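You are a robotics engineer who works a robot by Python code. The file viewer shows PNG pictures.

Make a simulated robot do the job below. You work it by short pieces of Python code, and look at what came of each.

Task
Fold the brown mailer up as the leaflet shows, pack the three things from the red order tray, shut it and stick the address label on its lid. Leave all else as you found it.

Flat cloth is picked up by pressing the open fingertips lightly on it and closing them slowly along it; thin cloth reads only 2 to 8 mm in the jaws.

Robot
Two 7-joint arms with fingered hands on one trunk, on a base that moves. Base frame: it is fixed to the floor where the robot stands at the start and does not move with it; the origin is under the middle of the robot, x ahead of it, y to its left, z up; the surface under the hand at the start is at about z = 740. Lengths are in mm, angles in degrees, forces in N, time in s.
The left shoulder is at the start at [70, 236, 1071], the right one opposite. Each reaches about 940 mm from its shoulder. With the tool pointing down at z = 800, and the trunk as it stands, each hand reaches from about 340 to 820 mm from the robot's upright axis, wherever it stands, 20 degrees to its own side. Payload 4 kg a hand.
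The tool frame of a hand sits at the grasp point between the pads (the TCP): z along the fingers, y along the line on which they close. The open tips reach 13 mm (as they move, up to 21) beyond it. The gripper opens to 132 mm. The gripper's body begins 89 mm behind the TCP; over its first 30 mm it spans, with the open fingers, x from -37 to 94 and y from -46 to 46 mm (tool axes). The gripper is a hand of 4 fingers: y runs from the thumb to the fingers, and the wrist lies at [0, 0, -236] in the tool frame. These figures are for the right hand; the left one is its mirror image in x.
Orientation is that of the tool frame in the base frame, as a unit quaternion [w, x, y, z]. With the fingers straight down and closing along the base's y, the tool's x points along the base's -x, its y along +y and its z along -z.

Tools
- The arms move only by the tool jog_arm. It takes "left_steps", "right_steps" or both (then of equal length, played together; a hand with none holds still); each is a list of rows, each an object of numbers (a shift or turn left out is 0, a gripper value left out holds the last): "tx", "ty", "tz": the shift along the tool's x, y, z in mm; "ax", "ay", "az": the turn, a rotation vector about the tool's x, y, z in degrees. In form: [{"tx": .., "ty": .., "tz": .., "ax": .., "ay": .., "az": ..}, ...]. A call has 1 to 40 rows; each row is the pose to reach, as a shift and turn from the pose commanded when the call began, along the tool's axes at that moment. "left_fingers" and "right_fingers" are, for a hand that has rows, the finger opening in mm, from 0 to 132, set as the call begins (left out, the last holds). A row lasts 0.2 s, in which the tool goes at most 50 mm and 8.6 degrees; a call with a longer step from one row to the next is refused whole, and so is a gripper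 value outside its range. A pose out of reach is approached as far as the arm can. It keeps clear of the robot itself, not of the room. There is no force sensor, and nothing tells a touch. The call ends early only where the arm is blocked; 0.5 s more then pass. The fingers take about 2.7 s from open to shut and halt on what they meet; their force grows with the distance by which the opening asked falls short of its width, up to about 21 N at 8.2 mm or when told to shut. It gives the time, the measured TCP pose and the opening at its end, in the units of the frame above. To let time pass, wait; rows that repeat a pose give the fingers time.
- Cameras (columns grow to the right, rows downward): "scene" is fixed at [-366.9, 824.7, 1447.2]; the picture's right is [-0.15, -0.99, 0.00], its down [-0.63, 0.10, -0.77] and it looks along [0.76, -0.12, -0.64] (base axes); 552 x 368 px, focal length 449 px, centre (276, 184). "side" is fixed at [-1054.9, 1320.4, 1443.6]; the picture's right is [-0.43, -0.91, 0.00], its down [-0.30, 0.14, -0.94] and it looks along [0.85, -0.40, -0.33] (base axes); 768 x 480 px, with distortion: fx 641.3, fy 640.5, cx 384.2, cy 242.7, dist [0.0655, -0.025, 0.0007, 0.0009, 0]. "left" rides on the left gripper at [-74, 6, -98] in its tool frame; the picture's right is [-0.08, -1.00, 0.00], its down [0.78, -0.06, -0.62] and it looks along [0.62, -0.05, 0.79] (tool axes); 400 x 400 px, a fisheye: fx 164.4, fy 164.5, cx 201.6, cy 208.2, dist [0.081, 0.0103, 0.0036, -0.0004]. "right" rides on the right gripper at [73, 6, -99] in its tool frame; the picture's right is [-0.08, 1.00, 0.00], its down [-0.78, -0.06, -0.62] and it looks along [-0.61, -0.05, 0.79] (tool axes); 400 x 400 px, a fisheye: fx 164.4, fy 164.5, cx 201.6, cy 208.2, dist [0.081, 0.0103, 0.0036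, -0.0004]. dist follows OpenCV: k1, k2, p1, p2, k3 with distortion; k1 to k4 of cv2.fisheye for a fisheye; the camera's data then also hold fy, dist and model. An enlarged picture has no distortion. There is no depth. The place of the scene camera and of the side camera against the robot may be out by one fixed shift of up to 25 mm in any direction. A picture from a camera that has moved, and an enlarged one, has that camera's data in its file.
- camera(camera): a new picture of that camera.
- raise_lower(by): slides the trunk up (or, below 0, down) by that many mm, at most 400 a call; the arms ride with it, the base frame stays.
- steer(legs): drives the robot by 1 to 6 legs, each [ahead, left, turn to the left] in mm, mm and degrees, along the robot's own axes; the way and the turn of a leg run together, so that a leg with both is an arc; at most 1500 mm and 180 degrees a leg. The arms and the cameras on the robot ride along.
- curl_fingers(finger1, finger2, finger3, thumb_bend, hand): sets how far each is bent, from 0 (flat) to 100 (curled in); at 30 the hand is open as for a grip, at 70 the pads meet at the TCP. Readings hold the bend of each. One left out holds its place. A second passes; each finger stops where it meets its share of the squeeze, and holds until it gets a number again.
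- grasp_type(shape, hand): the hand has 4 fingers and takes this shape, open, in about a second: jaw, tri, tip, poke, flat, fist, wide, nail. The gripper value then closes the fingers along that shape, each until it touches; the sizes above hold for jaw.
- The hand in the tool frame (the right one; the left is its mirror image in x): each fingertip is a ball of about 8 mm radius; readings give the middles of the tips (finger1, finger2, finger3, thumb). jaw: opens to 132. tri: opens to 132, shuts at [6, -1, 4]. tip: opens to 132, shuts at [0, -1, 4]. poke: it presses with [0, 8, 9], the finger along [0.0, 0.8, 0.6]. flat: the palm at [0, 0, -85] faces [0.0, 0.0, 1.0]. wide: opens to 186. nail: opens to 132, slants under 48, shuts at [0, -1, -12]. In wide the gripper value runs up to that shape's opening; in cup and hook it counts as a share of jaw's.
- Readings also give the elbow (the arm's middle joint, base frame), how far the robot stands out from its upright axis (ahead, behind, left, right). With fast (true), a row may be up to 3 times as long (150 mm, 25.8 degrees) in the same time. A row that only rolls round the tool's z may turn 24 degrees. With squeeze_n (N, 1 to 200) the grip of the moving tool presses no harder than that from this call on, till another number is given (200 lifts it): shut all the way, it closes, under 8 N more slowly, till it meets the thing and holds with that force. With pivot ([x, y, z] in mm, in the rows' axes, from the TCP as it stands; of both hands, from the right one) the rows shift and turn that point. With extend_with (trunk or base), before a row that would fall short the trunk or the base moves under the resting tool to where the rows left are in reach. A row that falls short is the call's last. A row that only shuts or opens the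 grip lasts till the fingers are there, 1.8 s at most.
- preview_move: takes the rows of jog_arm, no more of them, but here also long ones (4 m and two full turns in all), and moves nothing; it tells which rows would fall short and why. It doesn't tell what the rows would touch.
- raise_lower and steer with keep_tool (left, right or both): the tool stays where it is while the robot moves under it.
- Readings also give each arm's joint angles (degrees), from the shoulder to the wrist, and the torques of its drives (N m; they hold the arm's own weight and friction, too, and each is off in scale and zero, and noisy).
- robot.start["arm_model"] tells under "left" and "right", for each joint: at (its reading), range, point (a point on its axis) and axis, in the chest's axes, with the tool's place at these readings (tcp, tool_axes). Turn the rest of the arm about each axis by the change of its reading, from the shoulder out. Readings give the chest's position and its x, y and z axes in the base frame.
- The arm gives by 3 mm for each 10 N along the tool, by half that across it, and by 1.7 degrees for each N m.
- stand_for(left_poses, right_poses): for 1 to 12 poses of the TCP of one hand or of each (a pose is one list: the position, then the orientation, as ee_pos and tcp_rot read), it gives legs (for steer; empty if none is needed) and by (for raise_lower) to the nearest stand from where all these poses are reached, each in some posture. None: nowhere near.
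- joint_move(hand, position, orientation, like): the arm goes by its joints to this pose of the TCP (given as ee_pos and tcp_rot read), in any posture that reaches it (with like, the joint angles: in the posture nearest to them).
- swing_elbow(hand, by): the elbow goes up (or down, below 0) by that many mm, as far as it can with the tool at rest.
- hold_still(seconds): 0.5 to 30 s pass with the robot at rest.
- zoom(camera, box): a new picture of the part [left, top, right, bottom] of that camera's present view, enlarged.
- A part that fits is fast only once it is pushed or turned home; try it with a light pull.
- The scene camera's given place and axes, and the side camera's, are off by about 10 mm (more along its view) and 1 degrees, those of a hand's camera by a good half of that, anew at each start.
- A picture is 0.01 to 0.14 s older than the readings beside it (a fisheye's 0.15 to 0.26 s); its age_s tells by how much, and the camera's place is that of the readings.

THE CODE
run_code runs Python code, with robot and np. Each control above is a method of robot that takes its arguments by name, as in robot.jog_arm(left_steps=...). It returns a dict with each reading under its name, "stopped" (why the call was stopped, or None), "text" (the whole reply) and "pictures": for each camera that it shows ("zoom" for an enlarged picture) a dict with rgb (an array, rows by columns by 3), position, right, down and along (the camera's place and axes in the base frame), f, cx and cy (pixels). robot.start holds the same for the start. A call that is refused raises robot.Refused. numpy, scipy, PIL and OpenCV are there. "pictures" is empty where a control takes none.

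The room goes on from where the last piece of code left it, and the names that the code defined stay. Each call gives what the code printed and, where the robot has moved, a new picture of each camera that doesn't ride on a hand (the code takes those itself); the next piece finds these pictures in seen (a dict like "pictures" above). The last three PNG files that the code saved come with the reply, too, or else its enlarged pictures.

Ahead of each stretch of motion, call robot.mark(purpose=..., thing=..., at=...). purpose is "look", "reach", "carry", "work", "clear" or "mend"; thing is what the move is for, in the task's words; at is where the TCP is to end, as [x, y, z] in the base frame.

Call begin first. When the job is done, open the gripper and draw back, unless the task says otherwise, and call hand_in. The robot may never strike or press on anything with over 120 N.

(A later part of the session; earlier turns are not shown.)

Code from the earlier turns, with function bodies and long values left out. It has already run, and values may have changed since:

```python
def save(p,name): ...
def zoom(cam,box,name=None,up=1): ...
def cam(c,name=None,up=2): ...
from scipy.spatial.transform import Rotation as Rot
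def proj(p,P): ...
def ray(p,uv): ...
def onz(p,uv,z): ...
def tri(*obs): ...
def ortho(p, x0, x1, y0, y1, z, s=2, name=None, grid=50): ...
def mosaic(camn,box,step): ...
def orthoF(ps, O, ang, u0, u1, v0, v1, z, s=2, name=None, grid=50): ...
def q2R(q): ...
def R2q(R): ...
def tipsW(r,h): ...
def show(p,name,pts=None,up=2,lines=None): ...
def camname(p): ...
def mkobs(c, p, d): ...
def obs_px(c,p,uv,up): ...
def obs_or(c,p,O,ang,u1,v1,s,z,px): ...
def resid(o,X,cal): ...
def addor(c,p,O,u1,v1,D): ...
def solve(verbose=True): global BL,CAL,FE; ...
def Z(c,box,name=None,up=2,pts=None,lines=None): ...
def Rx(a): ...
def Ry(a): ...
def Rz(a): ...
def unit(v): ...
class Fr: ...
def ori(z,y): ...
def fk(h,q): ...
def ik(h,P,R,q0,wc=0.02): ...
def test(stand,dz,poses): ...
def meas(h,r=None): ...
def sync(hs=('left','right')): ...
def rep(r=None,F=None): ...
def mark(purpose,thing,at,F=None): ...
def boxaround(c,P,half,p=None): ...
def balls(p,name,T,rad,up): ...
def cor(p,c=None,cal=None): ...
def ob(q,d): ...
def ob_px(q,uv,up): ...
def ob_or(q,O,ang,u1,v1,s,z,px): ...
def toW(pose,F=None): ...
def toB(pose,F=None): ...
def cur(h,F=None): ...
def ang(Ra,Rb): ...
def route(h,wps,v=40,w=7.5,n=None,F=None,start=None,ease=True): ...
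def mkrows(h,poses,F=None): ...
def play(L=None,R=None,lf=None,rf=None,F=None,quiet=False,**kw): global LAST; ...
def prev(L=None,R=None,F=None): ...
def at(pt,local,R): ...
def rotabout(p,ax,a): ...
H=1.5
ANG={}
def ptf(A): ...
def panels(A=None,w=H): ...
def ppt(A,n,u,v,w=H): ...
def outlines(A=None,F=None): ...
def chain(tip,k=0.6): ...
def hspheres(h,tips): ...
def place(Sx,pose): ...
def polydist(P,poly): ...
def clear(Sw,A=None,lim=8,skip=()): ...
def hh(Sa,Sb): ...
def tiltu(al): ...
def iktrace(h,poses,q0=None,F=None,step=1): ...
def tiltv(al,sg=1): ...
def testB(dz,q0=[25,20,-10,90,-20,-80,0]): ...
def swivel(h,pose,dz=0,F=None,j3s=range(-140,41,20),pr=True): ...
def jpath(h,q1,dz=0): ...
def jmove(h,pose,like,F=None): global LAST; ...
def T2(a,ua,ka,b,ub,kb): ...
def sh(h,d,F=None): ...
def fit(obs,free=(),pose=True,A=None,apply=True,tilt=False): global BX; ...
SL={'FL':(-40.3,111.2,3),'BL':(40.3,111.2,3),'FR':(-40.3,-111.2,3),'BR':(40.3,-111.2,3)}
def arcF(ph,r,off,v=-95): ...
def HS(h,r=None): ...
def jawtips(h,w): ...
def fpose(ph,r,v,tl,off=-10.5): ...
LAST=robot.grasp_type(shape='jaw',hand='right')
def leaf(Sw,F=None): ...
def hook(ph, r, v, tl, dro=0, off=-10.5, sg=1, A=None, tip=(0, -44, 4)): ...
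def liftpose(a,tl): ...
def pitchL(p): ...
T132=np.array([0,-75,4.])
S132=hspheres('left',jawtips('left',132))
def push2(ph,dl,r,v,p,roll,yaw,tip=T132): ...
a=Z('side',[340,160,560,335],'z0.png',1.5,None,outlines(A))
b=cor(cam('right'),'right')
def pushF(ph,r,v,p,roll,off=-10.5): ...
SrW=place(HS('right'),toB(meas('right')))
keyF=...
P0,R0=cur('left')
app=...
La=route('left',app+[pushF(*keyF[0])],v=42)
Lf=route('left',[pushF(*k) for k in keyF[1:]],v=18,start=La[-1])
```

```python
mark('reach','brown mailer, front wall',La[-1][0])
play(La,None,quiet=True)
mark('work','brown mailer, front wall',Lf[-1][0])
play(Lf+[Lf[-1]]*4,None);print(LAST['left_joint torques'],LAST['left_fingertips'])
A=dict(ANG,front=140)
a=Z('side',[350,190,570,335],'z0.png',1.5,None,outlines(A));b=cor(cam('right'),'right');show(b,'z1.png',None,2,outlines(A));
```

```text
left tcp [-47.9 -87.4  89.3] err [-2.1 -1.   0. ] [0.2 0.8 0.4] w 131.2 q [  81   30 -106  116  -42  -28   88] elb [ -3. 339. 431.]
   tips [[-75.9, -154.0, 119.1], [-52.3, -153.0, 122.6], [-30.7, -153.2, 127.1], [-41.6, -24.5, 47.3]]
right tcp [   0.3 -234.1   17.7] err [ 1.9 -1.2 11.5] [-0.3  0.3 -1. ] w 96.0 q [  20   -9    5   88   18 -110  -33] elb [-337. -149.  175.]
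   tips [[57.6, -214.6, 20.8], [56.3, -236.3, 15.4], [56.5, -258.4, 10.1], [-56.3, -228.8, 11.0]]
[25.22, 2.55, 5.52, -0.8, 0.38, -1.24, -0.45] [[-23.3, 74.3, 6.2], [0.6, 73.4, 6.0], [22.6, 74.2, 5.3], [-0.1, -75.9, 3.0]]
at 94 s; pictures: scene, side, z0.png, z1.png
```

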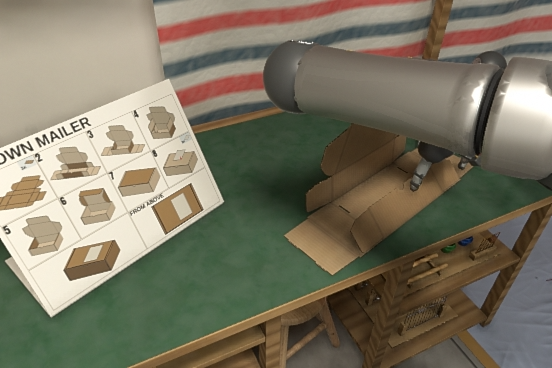

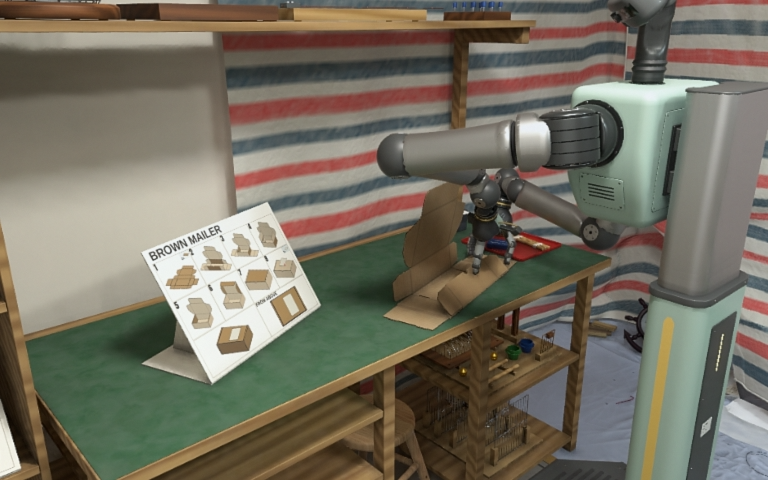

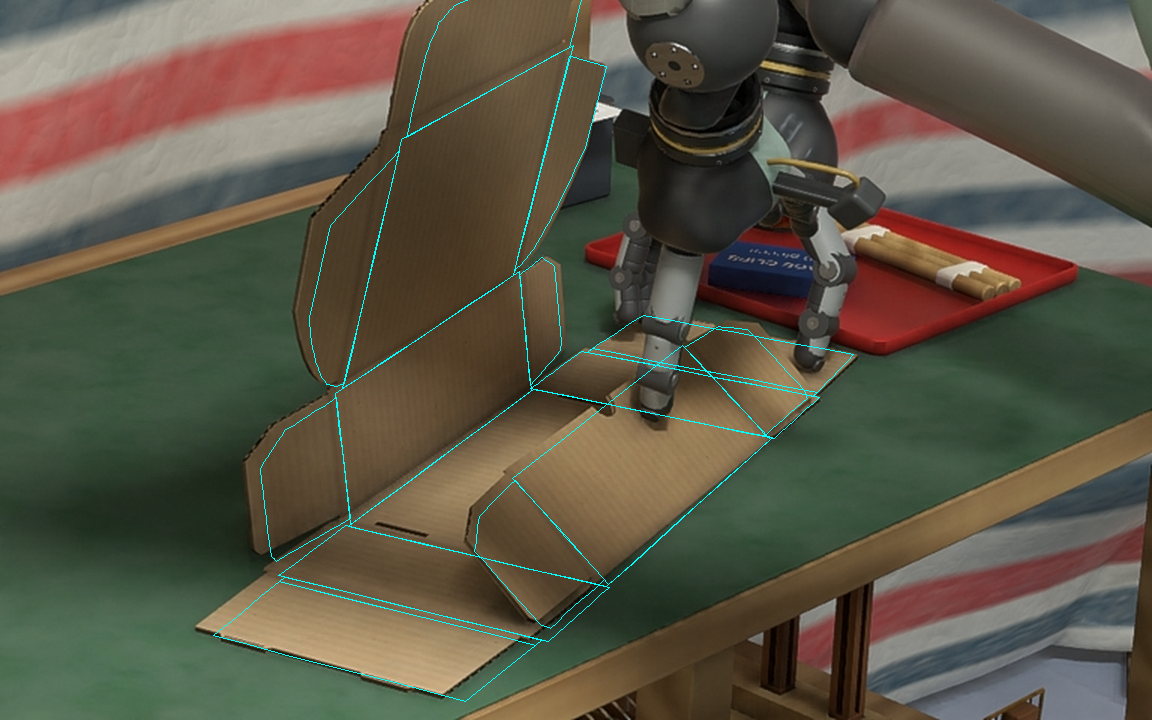

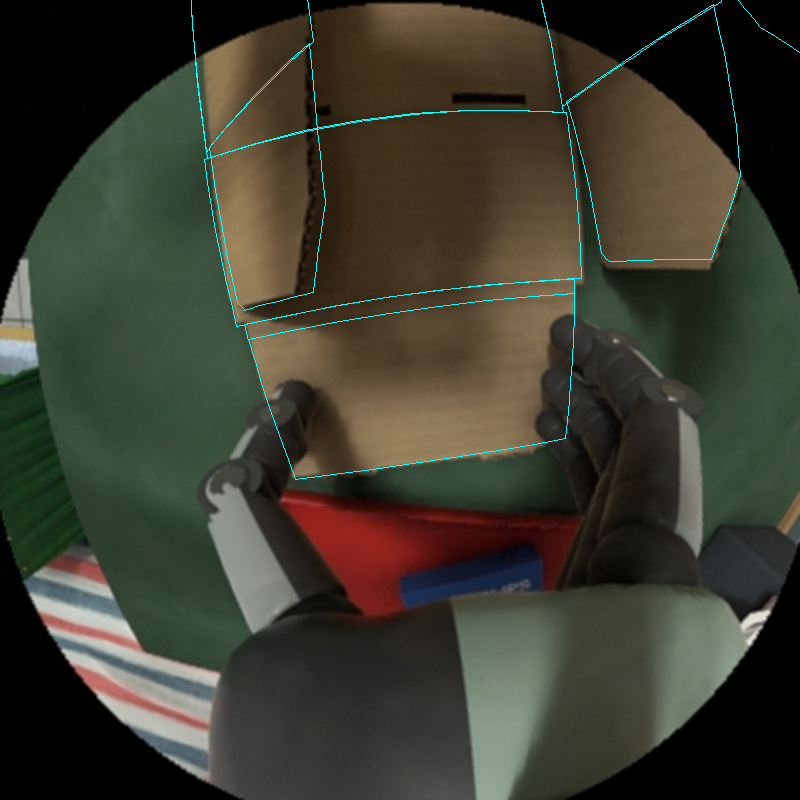

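```python
fit([(a,(402,529),1.5,'base',SL['BL']),(a,(195,628),1.5,'innerL',(70.3,271.4,3)),(a,(444,693),1.5,'innerL',(-70.3,271.4,3)),(b,(489,99),2,'base',SL['BR']),(a,(857,355),1.5,'innerR',(-70.3,-271.4,3)),(a,(504,472),1.5,'front',(-150,115,1.5)),(b,(297,295),2,'earFR',(-132.8,-186.3,1.5)),(a,(467,541),1.5,'earFL',(-132.8,186.3,1.5))],['front','earFL','earFR'],A=dict(ANG,front=135),apply=False)
Lf=route('left',[pushF(148,57,-25,58,10)],n=3)
mark('work','brown mailer, front wall',Lf[-1][0])
play(Lf+[Lf[-1]]*7,None);print(LAST['left_joint torques'])
a=Z('side',[350,190,570,335],'z0.png',1.5)
Lf=route('left',[pushF(120,60,-20,56,10),pushF(92,62,-10,54,15),pushF(72,64,0,52,22,-14)],v=22)
mark('clear','brown mailer, front wall',Lf[-1][0])
play(Lf,None)
A=dict(ANG,front=82);a=Z('side',[350,190,570,335],'z1.png',1.5,None,outlines(A));b=cor(cam('right'),'right');show(b,'z2.png',None,2,outlines(A));
```

```text
res [0.2 1.2 0.4 0.8 0.8 0.1 0.1 0.3]
box in table frame [-42.9 -14.8   0. ] 16.06  {'front': 137.2, 'earFL': -3.4, 'earFR': -2.3}
left tcp [-44.3 -87.6  86.3] err [-3.6 -1.1  3.3] [0.3 0.6 0.3] w 131.6 q [  80   30 -106  115  -42  -28   87] elb [ -2. 340. 429.]
   tips [[-72.5, -154.2, 115.8], [-48.9, -153.2, 119.4], [-27.4, -153.4, 124.0], [-37.3, -25.1, 44.3]]
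right tcp [   0.  -235.5   18. ] err [ 1.5 -2.5 11.8] [-0.3  0.2 -1. ] w 96.2 q [  20   -9    5   88   18 -109  -33] elb [-337. -149.  175.]
   tips [[57.3, -215.9, 21.2], [56.0, -237.6, 15.8], [55.0, -259.8, 10.6], [-57.4, -230.5, 10.9]]
[22.53, 3.67, 3.74, -1.82, -0.67, -1.15, -0.37]
left tcp [-129.1  -56.2  103.1] err [-1.5  0.5 -0.6] [-0.  -0.1  0. ] w 132.0 q [  74   34 -112  134  -26  -58   72] elb [-19. 369. 392.]
   tips [[-165.9, -118.5, 132.3], [-143.7, -117.7, 140.9], [-123.7, -117.9, 150.1], [-110.3, 1.5, 57.4]]
right tcp [   0.1 -235.4   17.8] err [ 1.6 -2.5 11.6] [-0.3  0.  -0.9] w 96.0 q [  20   -9    5   89   18 -110  -33] elb [-333. -147.  174.]
   tips [[57.3, -215.7, 21.2], [56.1, -237.4, 15.8], [55.1, -259.6, 10.6], [-57.5, -230.9, 11.5]]
at 98 s; pictures: scene, side, z0.png, z1.png, z2.png
```

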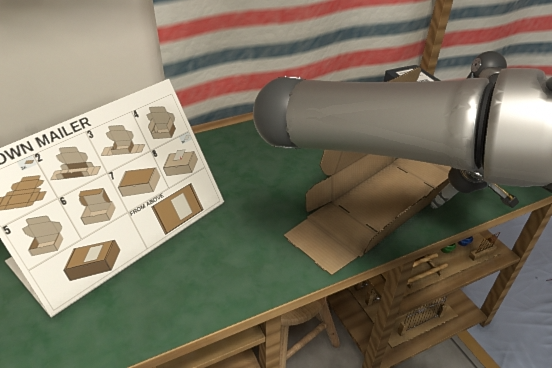

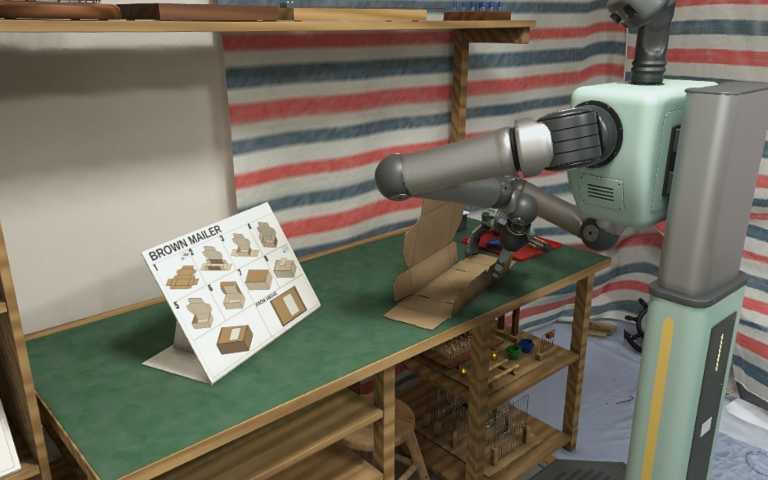

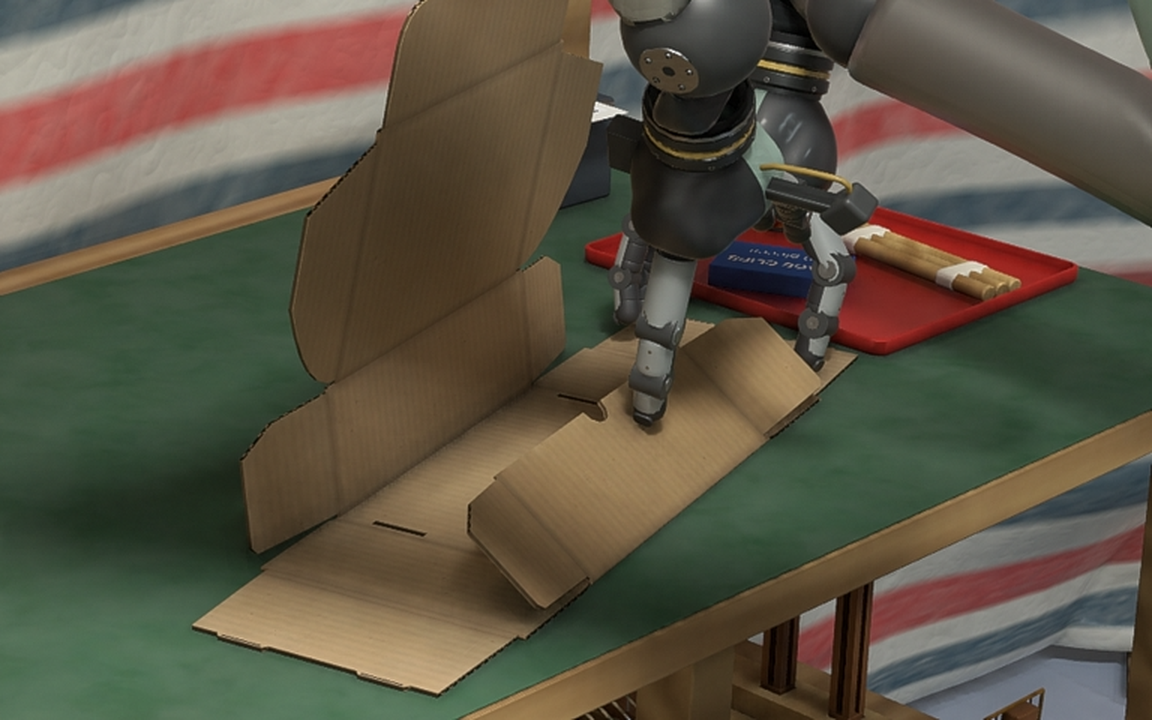

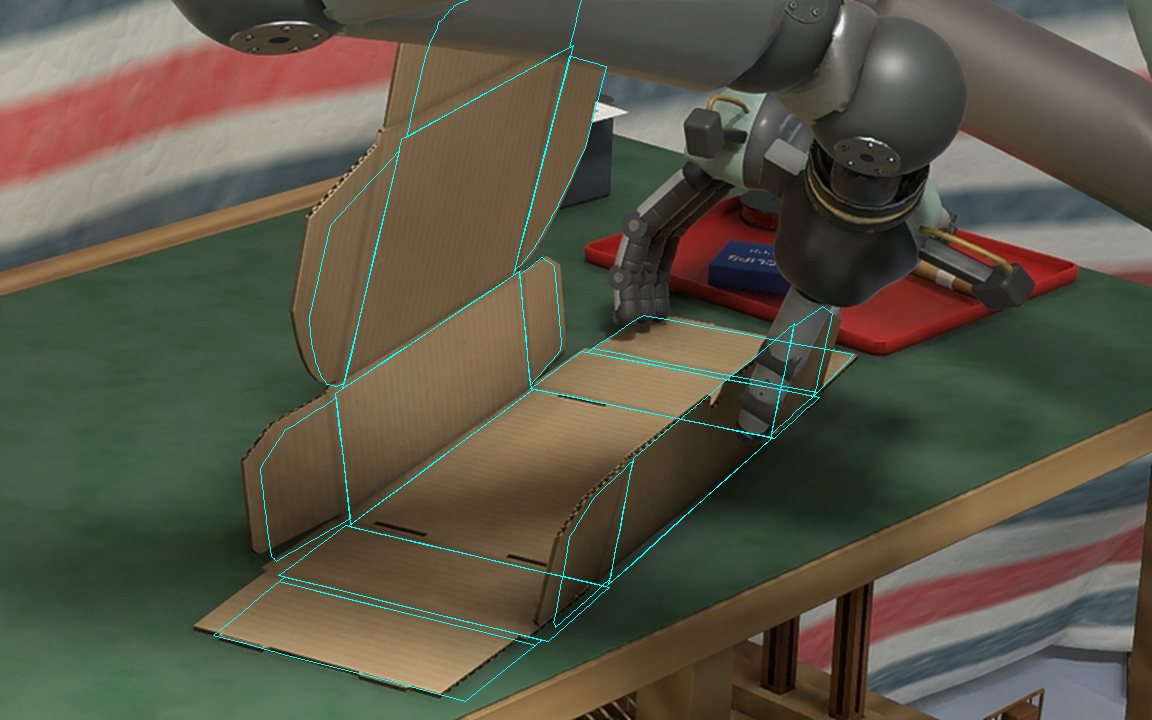

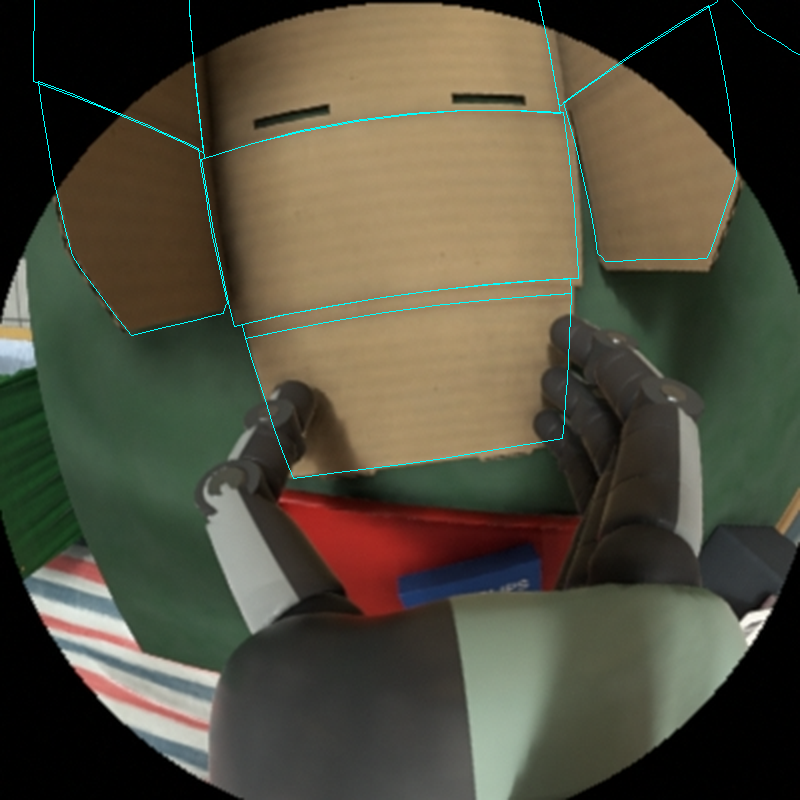

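```python
fit([(a,(400,528),1.5,'base',SL['BL']),(a,(583,400),1.5,'base',SL['BR']),(a,(193,628),1.5,'innerL',(70.3,271.4,3)),(a,(442,693),1.5,'innerL',(-70.3,271.4,3)),(b,(489,99),2,'base',SL['BR']),(b,(292,117),2,'base',SL['FR']),(a,(857,355),1.5,'innerR',(-70.3,-271.4,3)),(a,(709,395),1.5,'front',(-150,10.7,1.5)),(b,(129,335),2,'earFR',(-132.8,-186.3,3)),(a,(555,538),1.5,'earFL',(-132.8,186.3,1.5)),(a,(538,622),1.5,'earFL',(-84,186.3,1.5)),(a,(243,459),1.5,'earBL',(132.8,186.3,1.5)),(a,(253,549),1.5,'earBL',(84,186.3,1.5)),(a,(327,384),1.5,'back',(151,115,1.5)),(a,(378,143),1.5,'lid',(293.5,107,1.5)),(a,(603,64),1.5,'dustR',(270,-172,3)),(b,(710,270),2,'earBR',(132.8,-186.3,3))],['front','earFL','earFR','back','lid','earBL','earBR'],A=dict(ANG,front=82))
for n in ('earFL','earBL'): print(n,panels()[n].round(0).tolist())
def sideR(p,sg=1,yaw=0): return Rz(yaw)@ori((0,-sg*np.cos(np.radians(p)),-np.sin(np.radians(p))),(1,0,0))
for pt,p in (((0,165,42),22),((0,80,42),25),((-10,230,70),25)):
    o=swivel('left',(np.array(pt,float),sideR(p)),0,j3s=(-130,-100,-70,-40,-10),pr=False);print(pt,[(int(m),np.round(q).astype(int).tolist()) for m,q in o])
```

```text
res [0.1 1.4 1.8 0.8 0.8 1.7 1.1 0.8 0.3 1.4 1.2 1.1 0.5 2.4 0.2 0.5 0.4]
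box in table frame [-41.6 -15.1   0. ] 15.92  {'front': 78.3, 'earFL': -1.1, 'earFR': 0.4, 'back': 83.0, 'lid': 17.1, 'earBL': -9.3, 'earBR': -12.3}
earFL [[-77.0, 114.0, 5.0], [-78.0, 182.0, 5.0], [-79.0, 186.0, 9.0], [-89.0, 186.0, 57.0], [-91.0, 162.0, 69.0], [-91.0, 114.0, 73.0]]
earBL [[76.0, 114.0, 5.0], [87.0, 181.0, 4.0], [88.0, 185.0, 8.0], [94.0, 185.0, 57.0], [92.0, 161.0, 70.0], [85.0, 114.0, 73.0]]
(0, 165, 42) [(17, [70, 67, -130, 95, 18, 39, 144]), (37, [49, 71, -100, 95, 1, 40, 135]), (45, [28, 70, -70, 95, -14, 39, 127]), (50, [8, 64, -40, 94, -33, 37, 117]), (20, [-2, 49, -10, 89, -63, 26, 101])]
(0, 80, 42) [(17, [73, 59, -130, 100, 16, 26, 146]), (34, [53, 64, -100, 100, -2, 26, 137]), (43, [32, 63, -70, 99, -18, 25, 129]), (46, [13, 56, -40, 98, -38, 22, 119]), (18, [2, 38, -10, 94, -66, 10, 106])]
(-10, 230, 70) [(17, [77, 79, -130, 99, 5, 44, 137]), (40, [52, 81, -100, 99, -5, 44, 132]), (44, [27, 81, -70, 99, -14, 43, 127]), (45, [4, 77, -40, 98, -26, 42, 121]), (31, [-10, 64, -10, 95, -53, 36, 108])]
at 98 s; pictures: none, as the robot has not moved
```

```python
def widetips(h,w):
    if w<=132: return jawtips(h,w)
    m=1 if h=='right' else -1;y=w/2+8;z=5-(w-132)/54*18
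    return [[m*23,y,z],[0,y,z],[-m*23,y,z],[0,-y-1.5,z-1]]
P0,R0=cur('left')
EP=(np.array([3,205,50.]),sideR(20))
La=route('left',[(P0+[5,15,45],R0),((-60,120,150),Rot.from_rotvec(0.55*Rot.from_matrix(EP[1]@R0.T).as_rotvec()).as_matrix()@R0),((-5,235,105),sideR(24)),((3,225,52),sideR(20))],v=42)
print(len(La),[clear(place(S132,x),lim=8) for x in La],min(leaf(place(S132,x)) for x in La));prev(La)
for op,v,th in ((186,158,0),(150,166,14),(110,170,32),(70,160,56),(60,130,88),(60,100,122),(60,80,140)):
    Sw=place(hspheres('left',widetips('left',op)),(np.array([1,v,41.]),sideR(19)));print(op,v,clear(Sw,dict(ANG,earFL=th,earBL=th,front=82,back=85),lim=6),leaf(Sw))
```

```text
19 [{}, {}, {}, {}, {}, {}, {}, {}, {}, {}, {}, {}, {}, {}, {}, {}, {}, {}, {}] 167
every row is in reach
left fingertips at the last pose, as now bent (base frame): [[321.0, 656.0, 814.0], [317.0, 662.0, 792.0], [312.0, 670.0, 771.0], [189.0, 584.0, 793.0]]
186 158 {'earFL': ('th', -4.6), 'earBL': ('f2', -1.7)} 178
150 166 {'earFL': ('th', 2.3), 'earBL': ('f1', 2.9)} 184
110 170 {'earFL': ('thtip', 1.9), 'earBL': ('tip1', -1.1)} 187
70 160 {'earFL': ('thtip', 3.1), 'earBL': ('tip1', -2.5)} 195
60 130 {'earFL': ('thtip', -0.2), 'earBL': ('tip1', -7.7)} 208
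60 100 {'earFL': ('thtip', -3.5), 'earBL': ('tip1', -9.1)} 212
60 80 {'earFL': ('th', -2.7), 'earBL': ('f1', -7.5)} 213
at 98 s; pictures: scene, side
```

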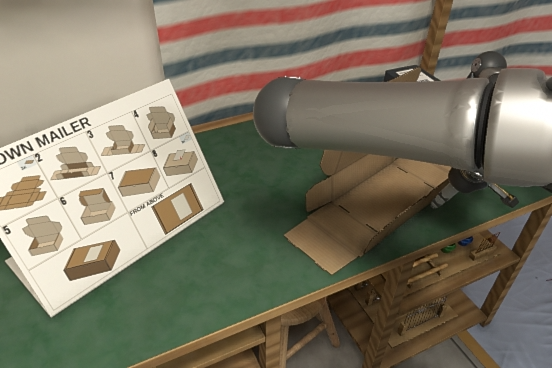

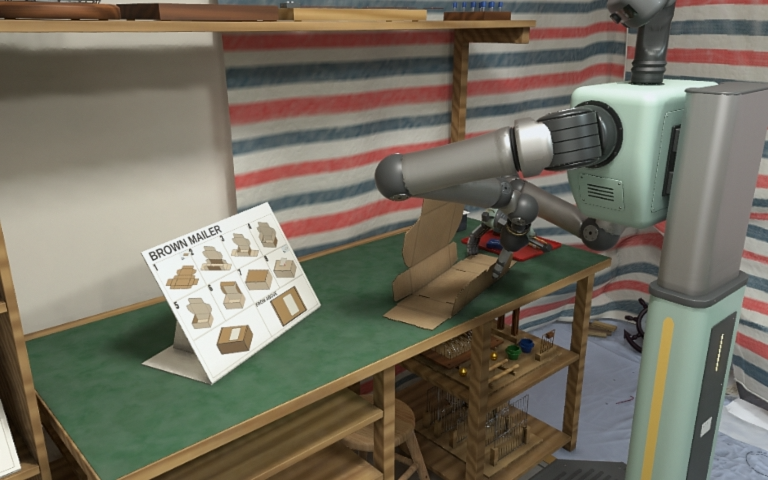

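```python
mark('reach','brown mailer, left ears',La[-1][0])
play(La,None,quiet=True)
LAST=robot.grasp_type(shape='wide',hand='left');rep();print(LAST['left_fingertips'])
d=cor(cam('left'),'left');show(d,'z1.png',tipsW(LAST,'left'),2,outlines());
```

```text
left tcp [  2.  225.2  52.5] err [-1.   0.2  0.5] [-0.  -0.1  0.2] w 183.8 q [  58   75 -113   94    9   47  138] elb [-177.  574.  416.]
   tips [[101.7, 227.8, 78.3], [103.3, 237.2, 55.5], [102.5, 244.8, 35.3], [-98.9, 238.4, 57.5]]
right tcp [   0.8 -234.1   18. ] err [ 1.5 -2.4 11.8] [-0.5  0.1 -0.7] w 96.0 q [  20   -9    5   88   18 -109  -34] elb [-335. -155.  177.]
   tips [[57.4, -212.6, 21.2], [56.8, -234.4, 15.9], [56.1, -256.9, 10.2], [-56.5, -231.0, 11.7]]
[[-23.3, 99.8, -10.9], [1.3, 101.4, -11.9], [22.9, 100.6, -12.2], [-0.1, -100.8, -14.5]]
at 103 s; pictures: scene, side, z1.png
```

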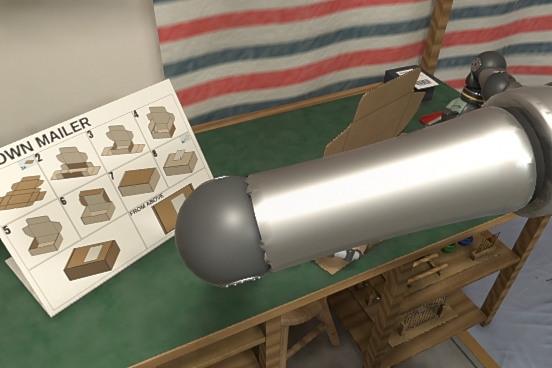

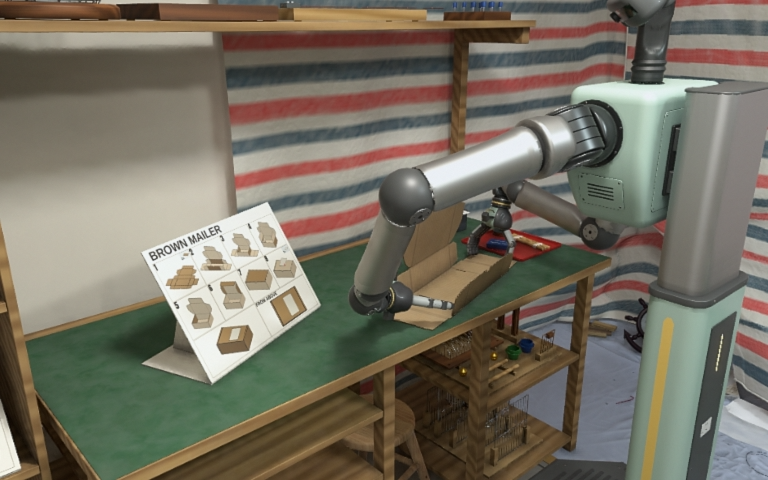

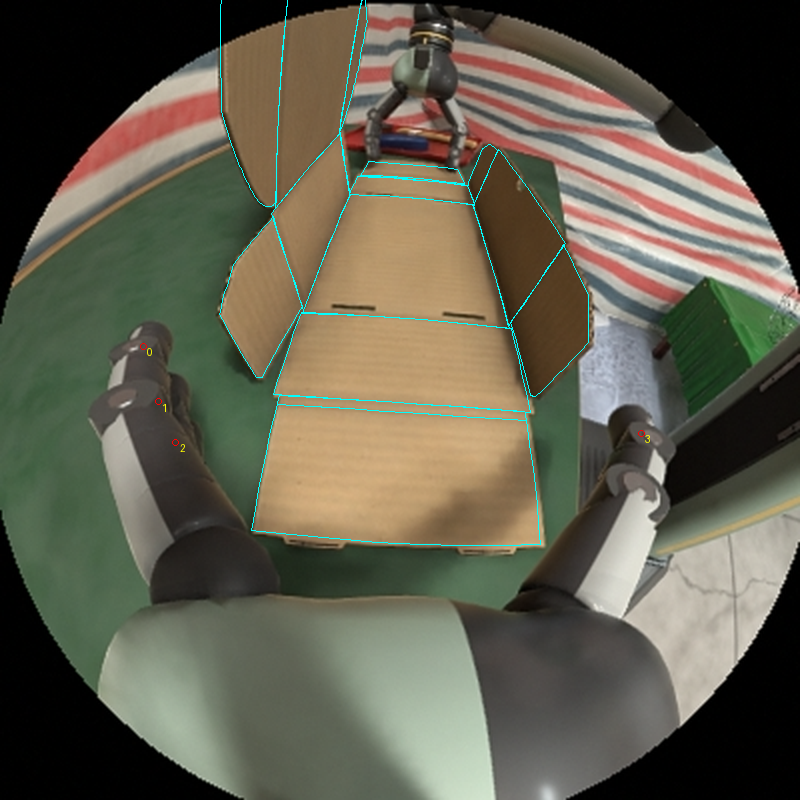

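```python
RE=sideR(19)
L1=route('left',[((2,160,40),RE)],v=25)
mark('work','brown mailer, left ears',(0,92,41))
play(L1,None,quiet=True)
L2=[((2-i*.2,160+min(i,5)*.8,40.5),RE) for i in range(10)]
L2+=route('left',[((0,92,41),RE)],v=12,start=L2[-1])
play(L2,None,lf=60);print(LAST['left_fingertips'],LAST['left_joint torques'])
A=dict(ANG,earFL=135,earBL=135,front=85,back=87)
d=cor(cam('left'),'left');show(d,'z1.png',None,2,outlines(A));a=Z('side',[350,190,570,335],'z0.png',1.5,None,outlines(A));
```

```text
left tcp [-0.7 94.2 40.3] err [-0.7  2.2 -0.7] [ 0.1 -0.1 -0.1] w 165.4 q [  56   62 -109   97    9   32  140] elb [-137.  533.  376.]
   tips [[80.6, 85.5, 62.6], [94.1, 100.7, 42.5], [79.7, 100.0, 18.2], [-95.3, 102.9, 43.2]]
right tcp [   0.8 -234.5   17.7] err [ 1.5 -2.8 11.5] [-0.5  0.2 -0.1] w 95.5 q [  20   -9    5   88   18 -109  -34] elb [-334. -158.  176.]
   tips [[57.2, -212.4, 20.8], [56.8, -234.2, 15.5], [56.3, -256.7, 9.8], [-56.8, -232.0, 11.4]]
[[-23.7, 81.3, 0.9], [0.3, 94.8, -6.9], [23.0, 80.3, 1.7], [-0.1, -94.6, -9.1]] [17.11, 3.41, 4.97, 7.21, 1.46, 1.06, -0.01]
at 109 s; pictures: scene, side, z1.png, z0.png
```

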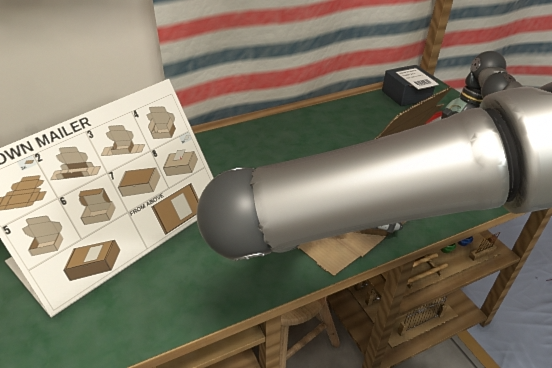

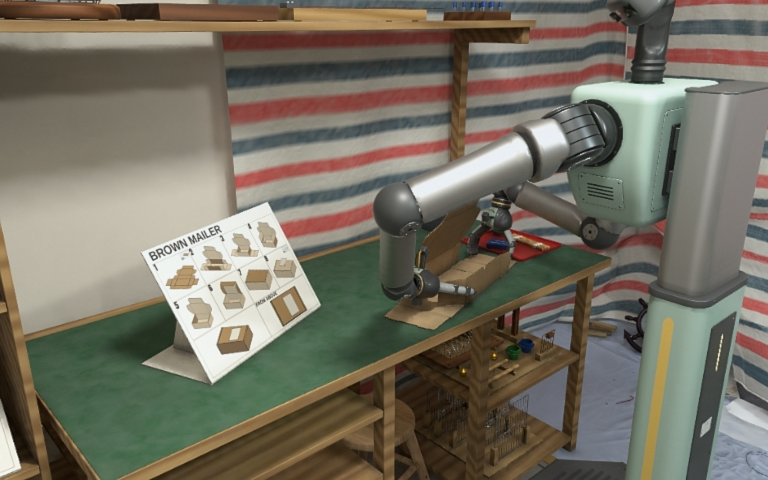

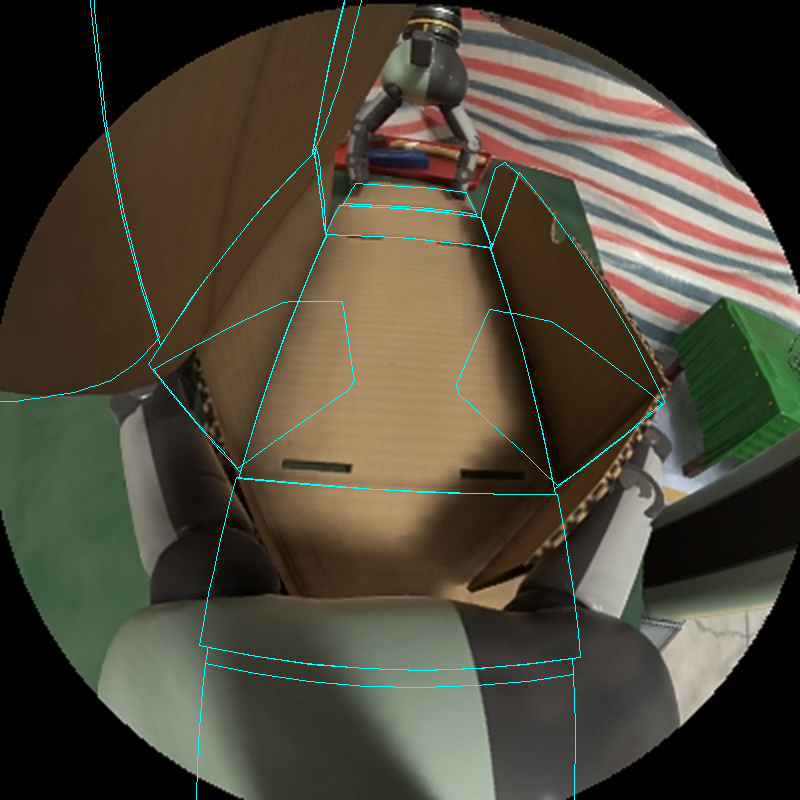

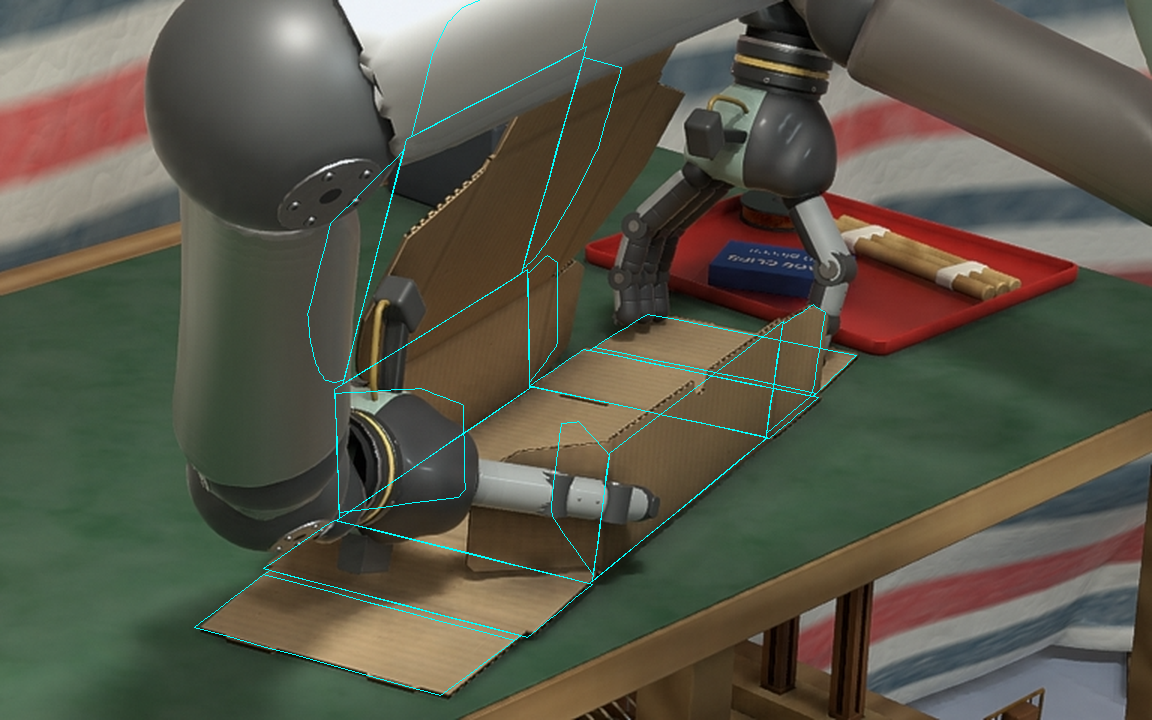

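```python
import inspect
Z('side',[350,190,570,335],'a.png',1.5)
show(cor(cam('left'),'left'),'b.png',None,2)
show(cor(cam('right'),'right'),'c.png',None,2)
```

```text
at 109 s; pictures: a.png, b.png, c.png
```

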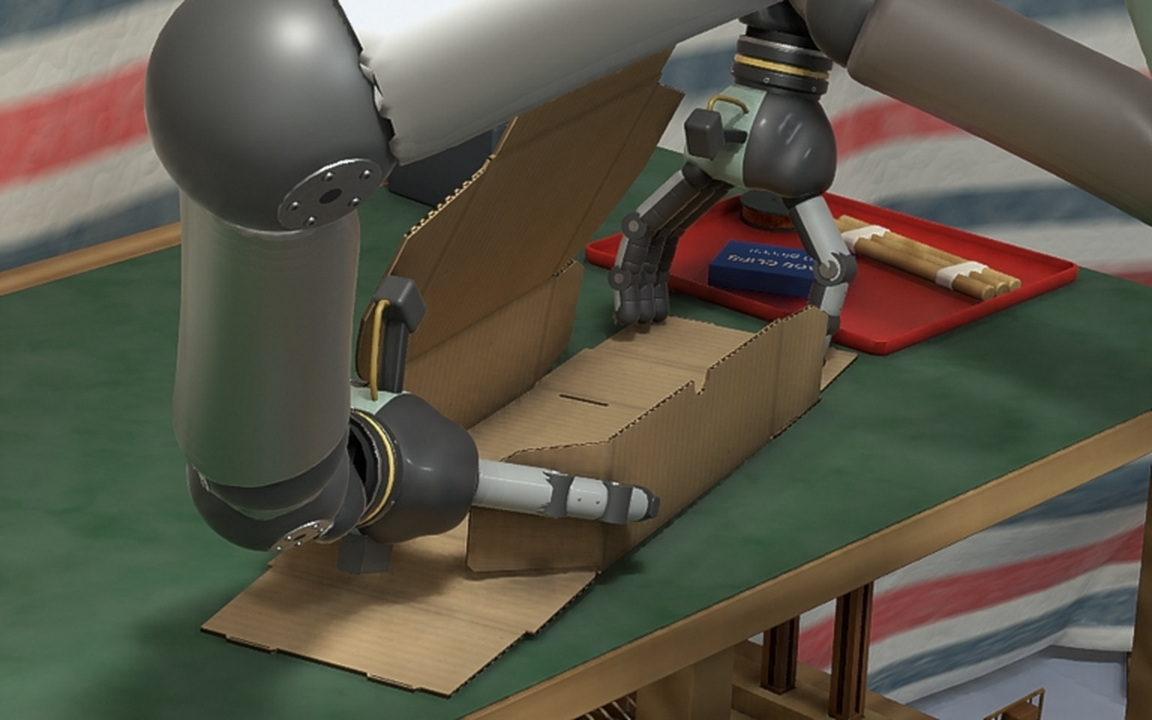

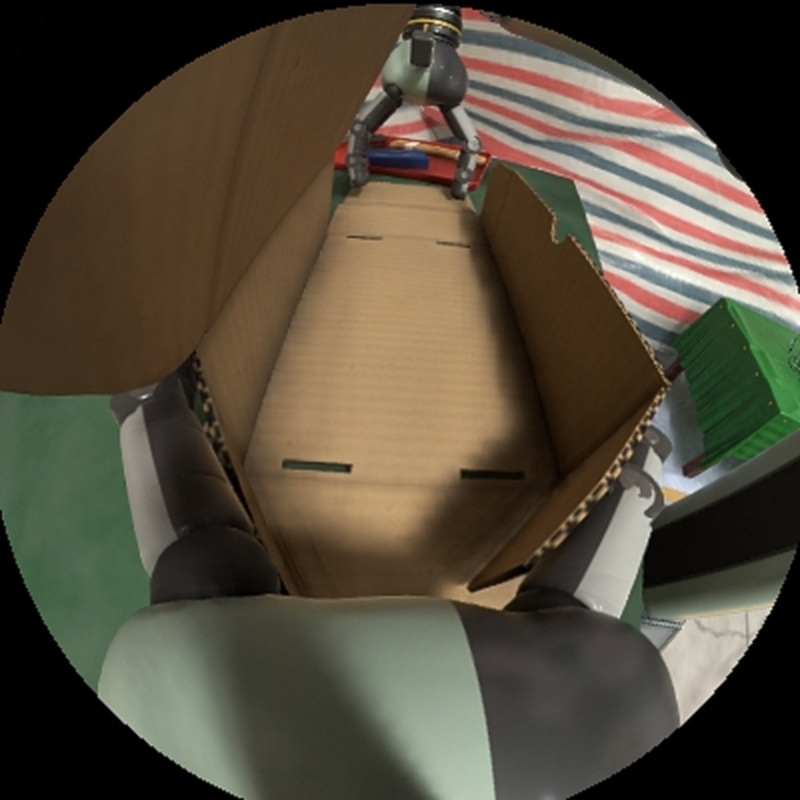

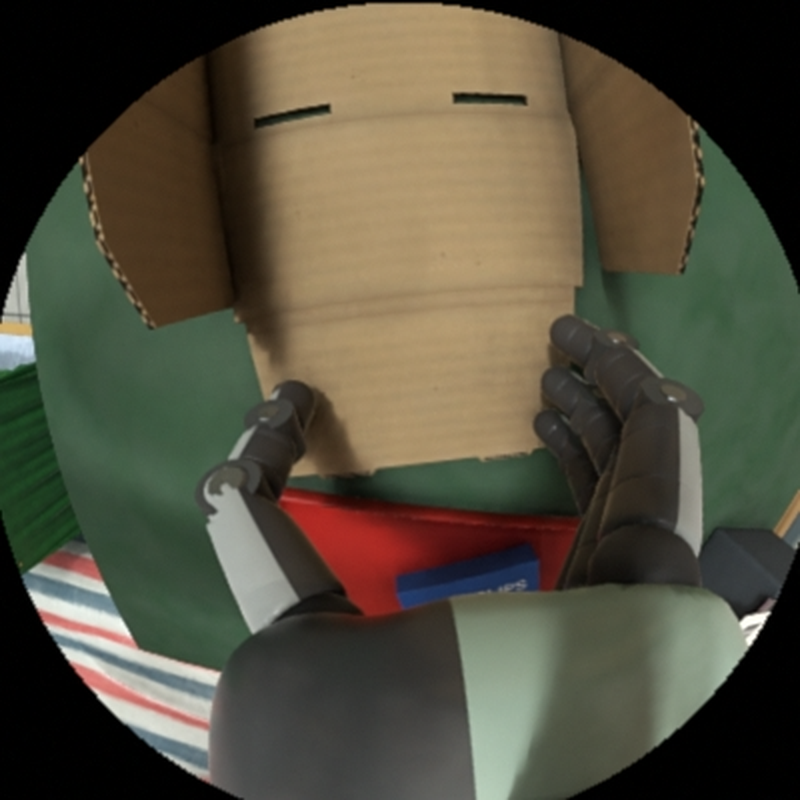

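```python
P,R=cur('left');print(P)
L=route('left',[((0,163,39),R)],v=16)
mark('mend','left ears of the mailer',(0,163,39))
play(L=L,lf=58)
print(LAST['left_bend'])
Z('side',[350,190,570,335],'a.png',1.5)
show(cor(cam('left'),'left'),'b.png',None,2)
```

```text
[-0. 92. 41.]
left tcp [  0.6 163.9  39.1] err [0.6 0.9 0.1] [ 0.1 -0.1 -0. ] w 143.4 q [  56   69 -112   95   11   40  139] elb [-156.  553.  394.]
   tips [[74.0, 151.0, 59.3], [83.9, 164.0, 40.0], [69.7, 165.8, 15.7], [-86.9, 166.5, 40.5]]
right tcp [   0.7 -234.5   18. ] err [ 1.5 -2.9 11.8] [-0.4  0.5 -0.1] w 96.3 q [  20   -9    5   88   18 -110  -34] elb [-335. -157.  176.]
   tips [[57.1, -212.4, 20.8], [56.8, -234.2, 15.5], [56.2, -256.7, 9.7], [-56.9, -231.9, 11.0]]
[30.0, 22.0, 33.0, 12.0]
at 112 s; pictures: scene, side, a.png, b.png
```

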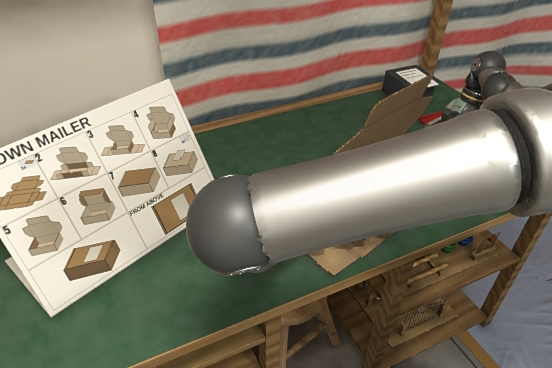

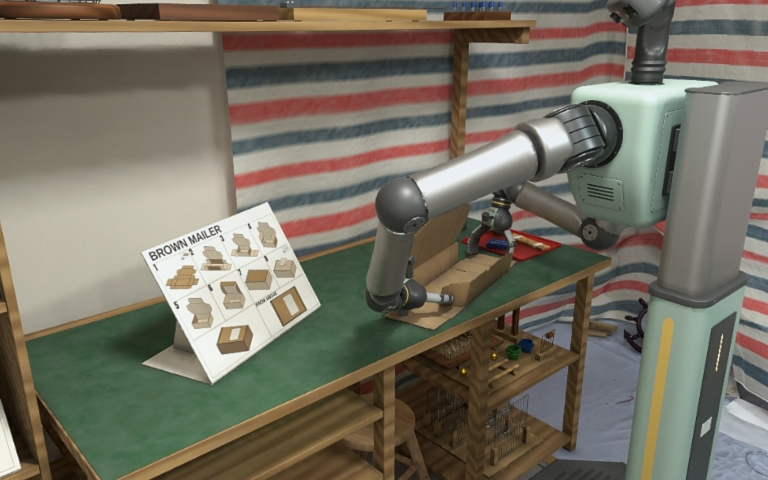

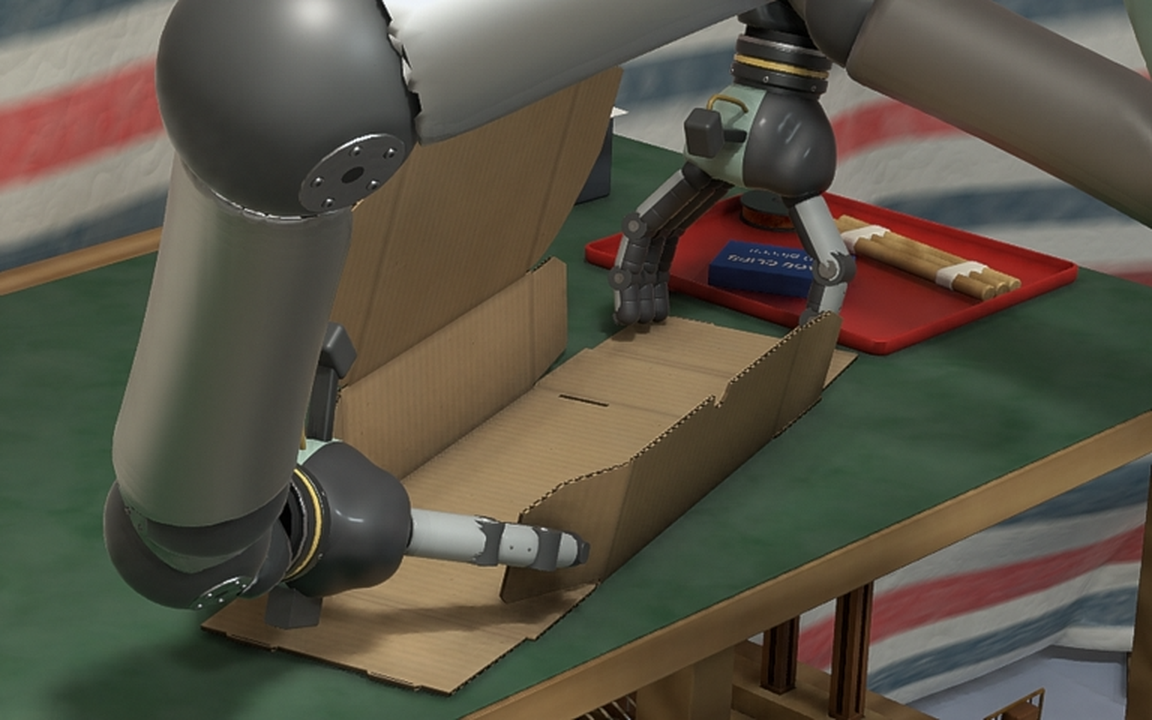

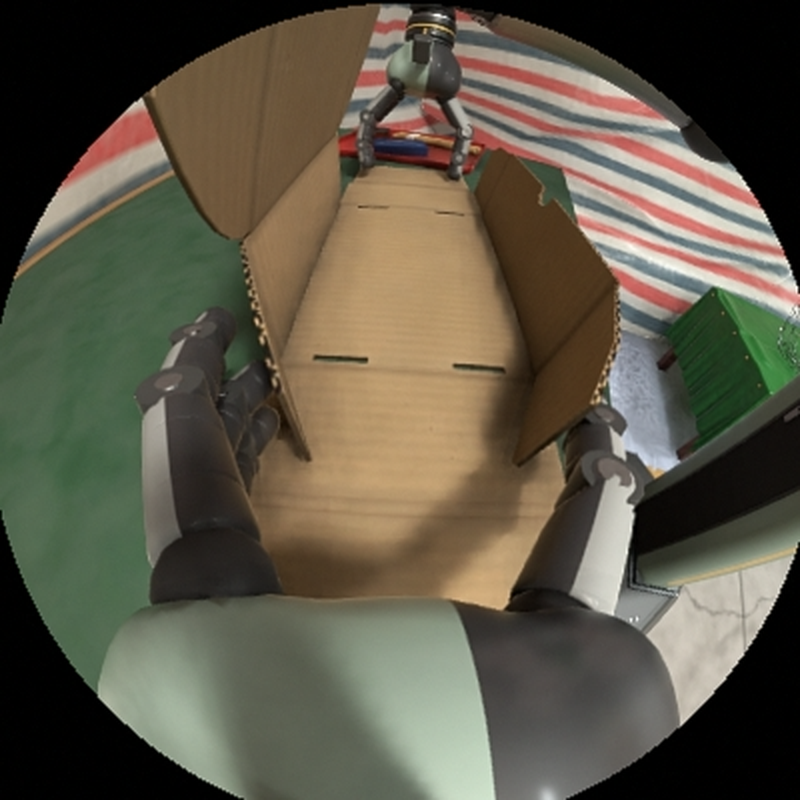

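```python
mark('work','left ears of the mailer',(0,163,39))
play(L=[cur('left')],lf=56,squeeze_n=200)
print(LAST['left_bend'],LAST['text'][:200])
show(cor(cam('left'),'left'),'b.png',None,2)
```

```text
left tcp [  0.4 163.5  39. ] err [0.4 0.5 0. ] [ 0.1 -0.  -0.1] w 91.5 q [  56   69 -112   95   11   40  139] elb [-156.  553.  394.]
   tips [[58.0, 150.2, 59.1], [49.3, 157.9, 37.9], [47.7, 166.3, 15.2], [-55.3, 159.9, 37.6]]
right tcp [   0.8 -234.5   18. ] err [ 1.5 -2.8 11.8] [-0.6  0.1 -0.1] w 96.6 q [  20   -9    5   88   18 -110  -34] elb [-335. -156.  174.]
   tips [[57.2, -212.4, 21.2], [56.8, -234.2, 15.9], [57.1, -256.5, 9.6], [-56.8, -231.8, 10.6]]
[39.0, 45.0, 47.0, 42.0] clock: 112.5
left_ee_pos: [282.3, 573.9, 781.0]
left_tcp_rot: [0.509, 0.392, 0.714, -0.279]
left_gripper_width: 91.5
left_shape: wide
left_bend: [39.0, 45.0, 47.0, 42.0]
left_fingertips: [[-23.2, 57.6
at 113 s; pictures: scene, side, b.png
```

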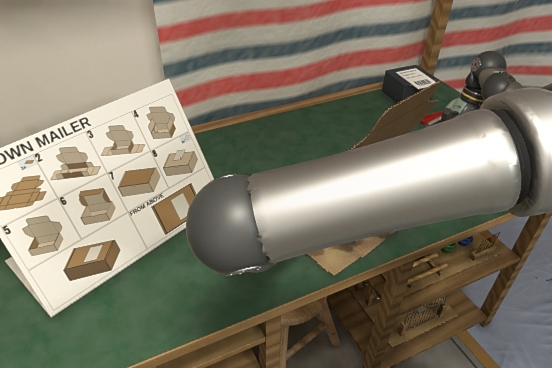

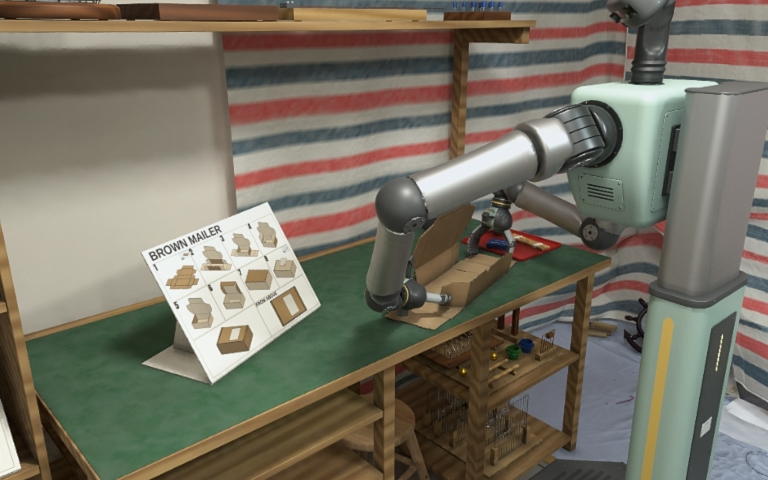

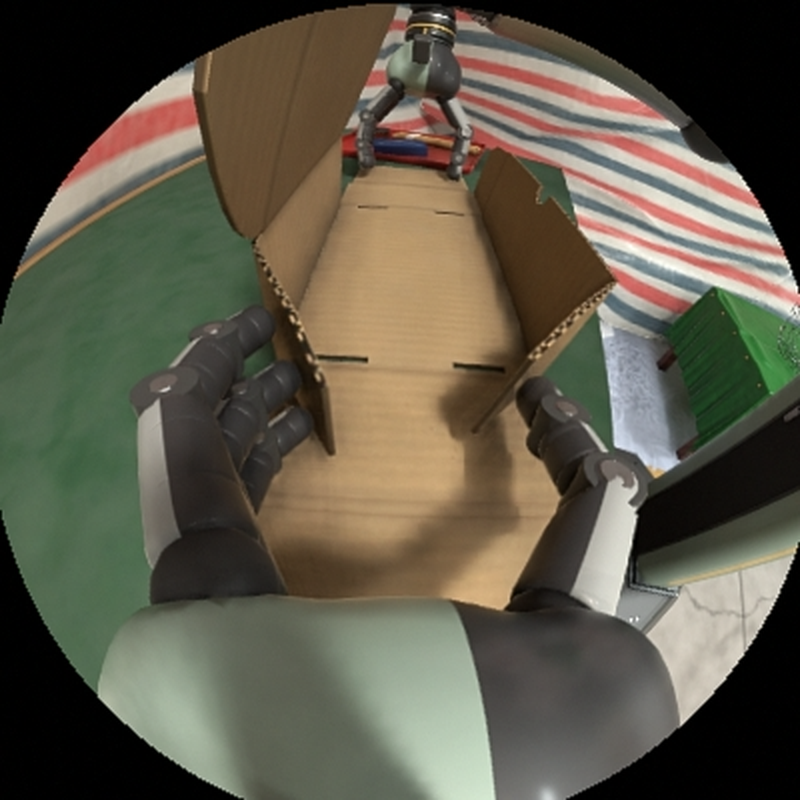

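```python
r=robot.camera(camera='left');print(r['text'][:500])
show(cor(r['pictures']['left'],'left'),'b.png',None,2)
```

```text
taken
at 113 s; pictures: b.png
```

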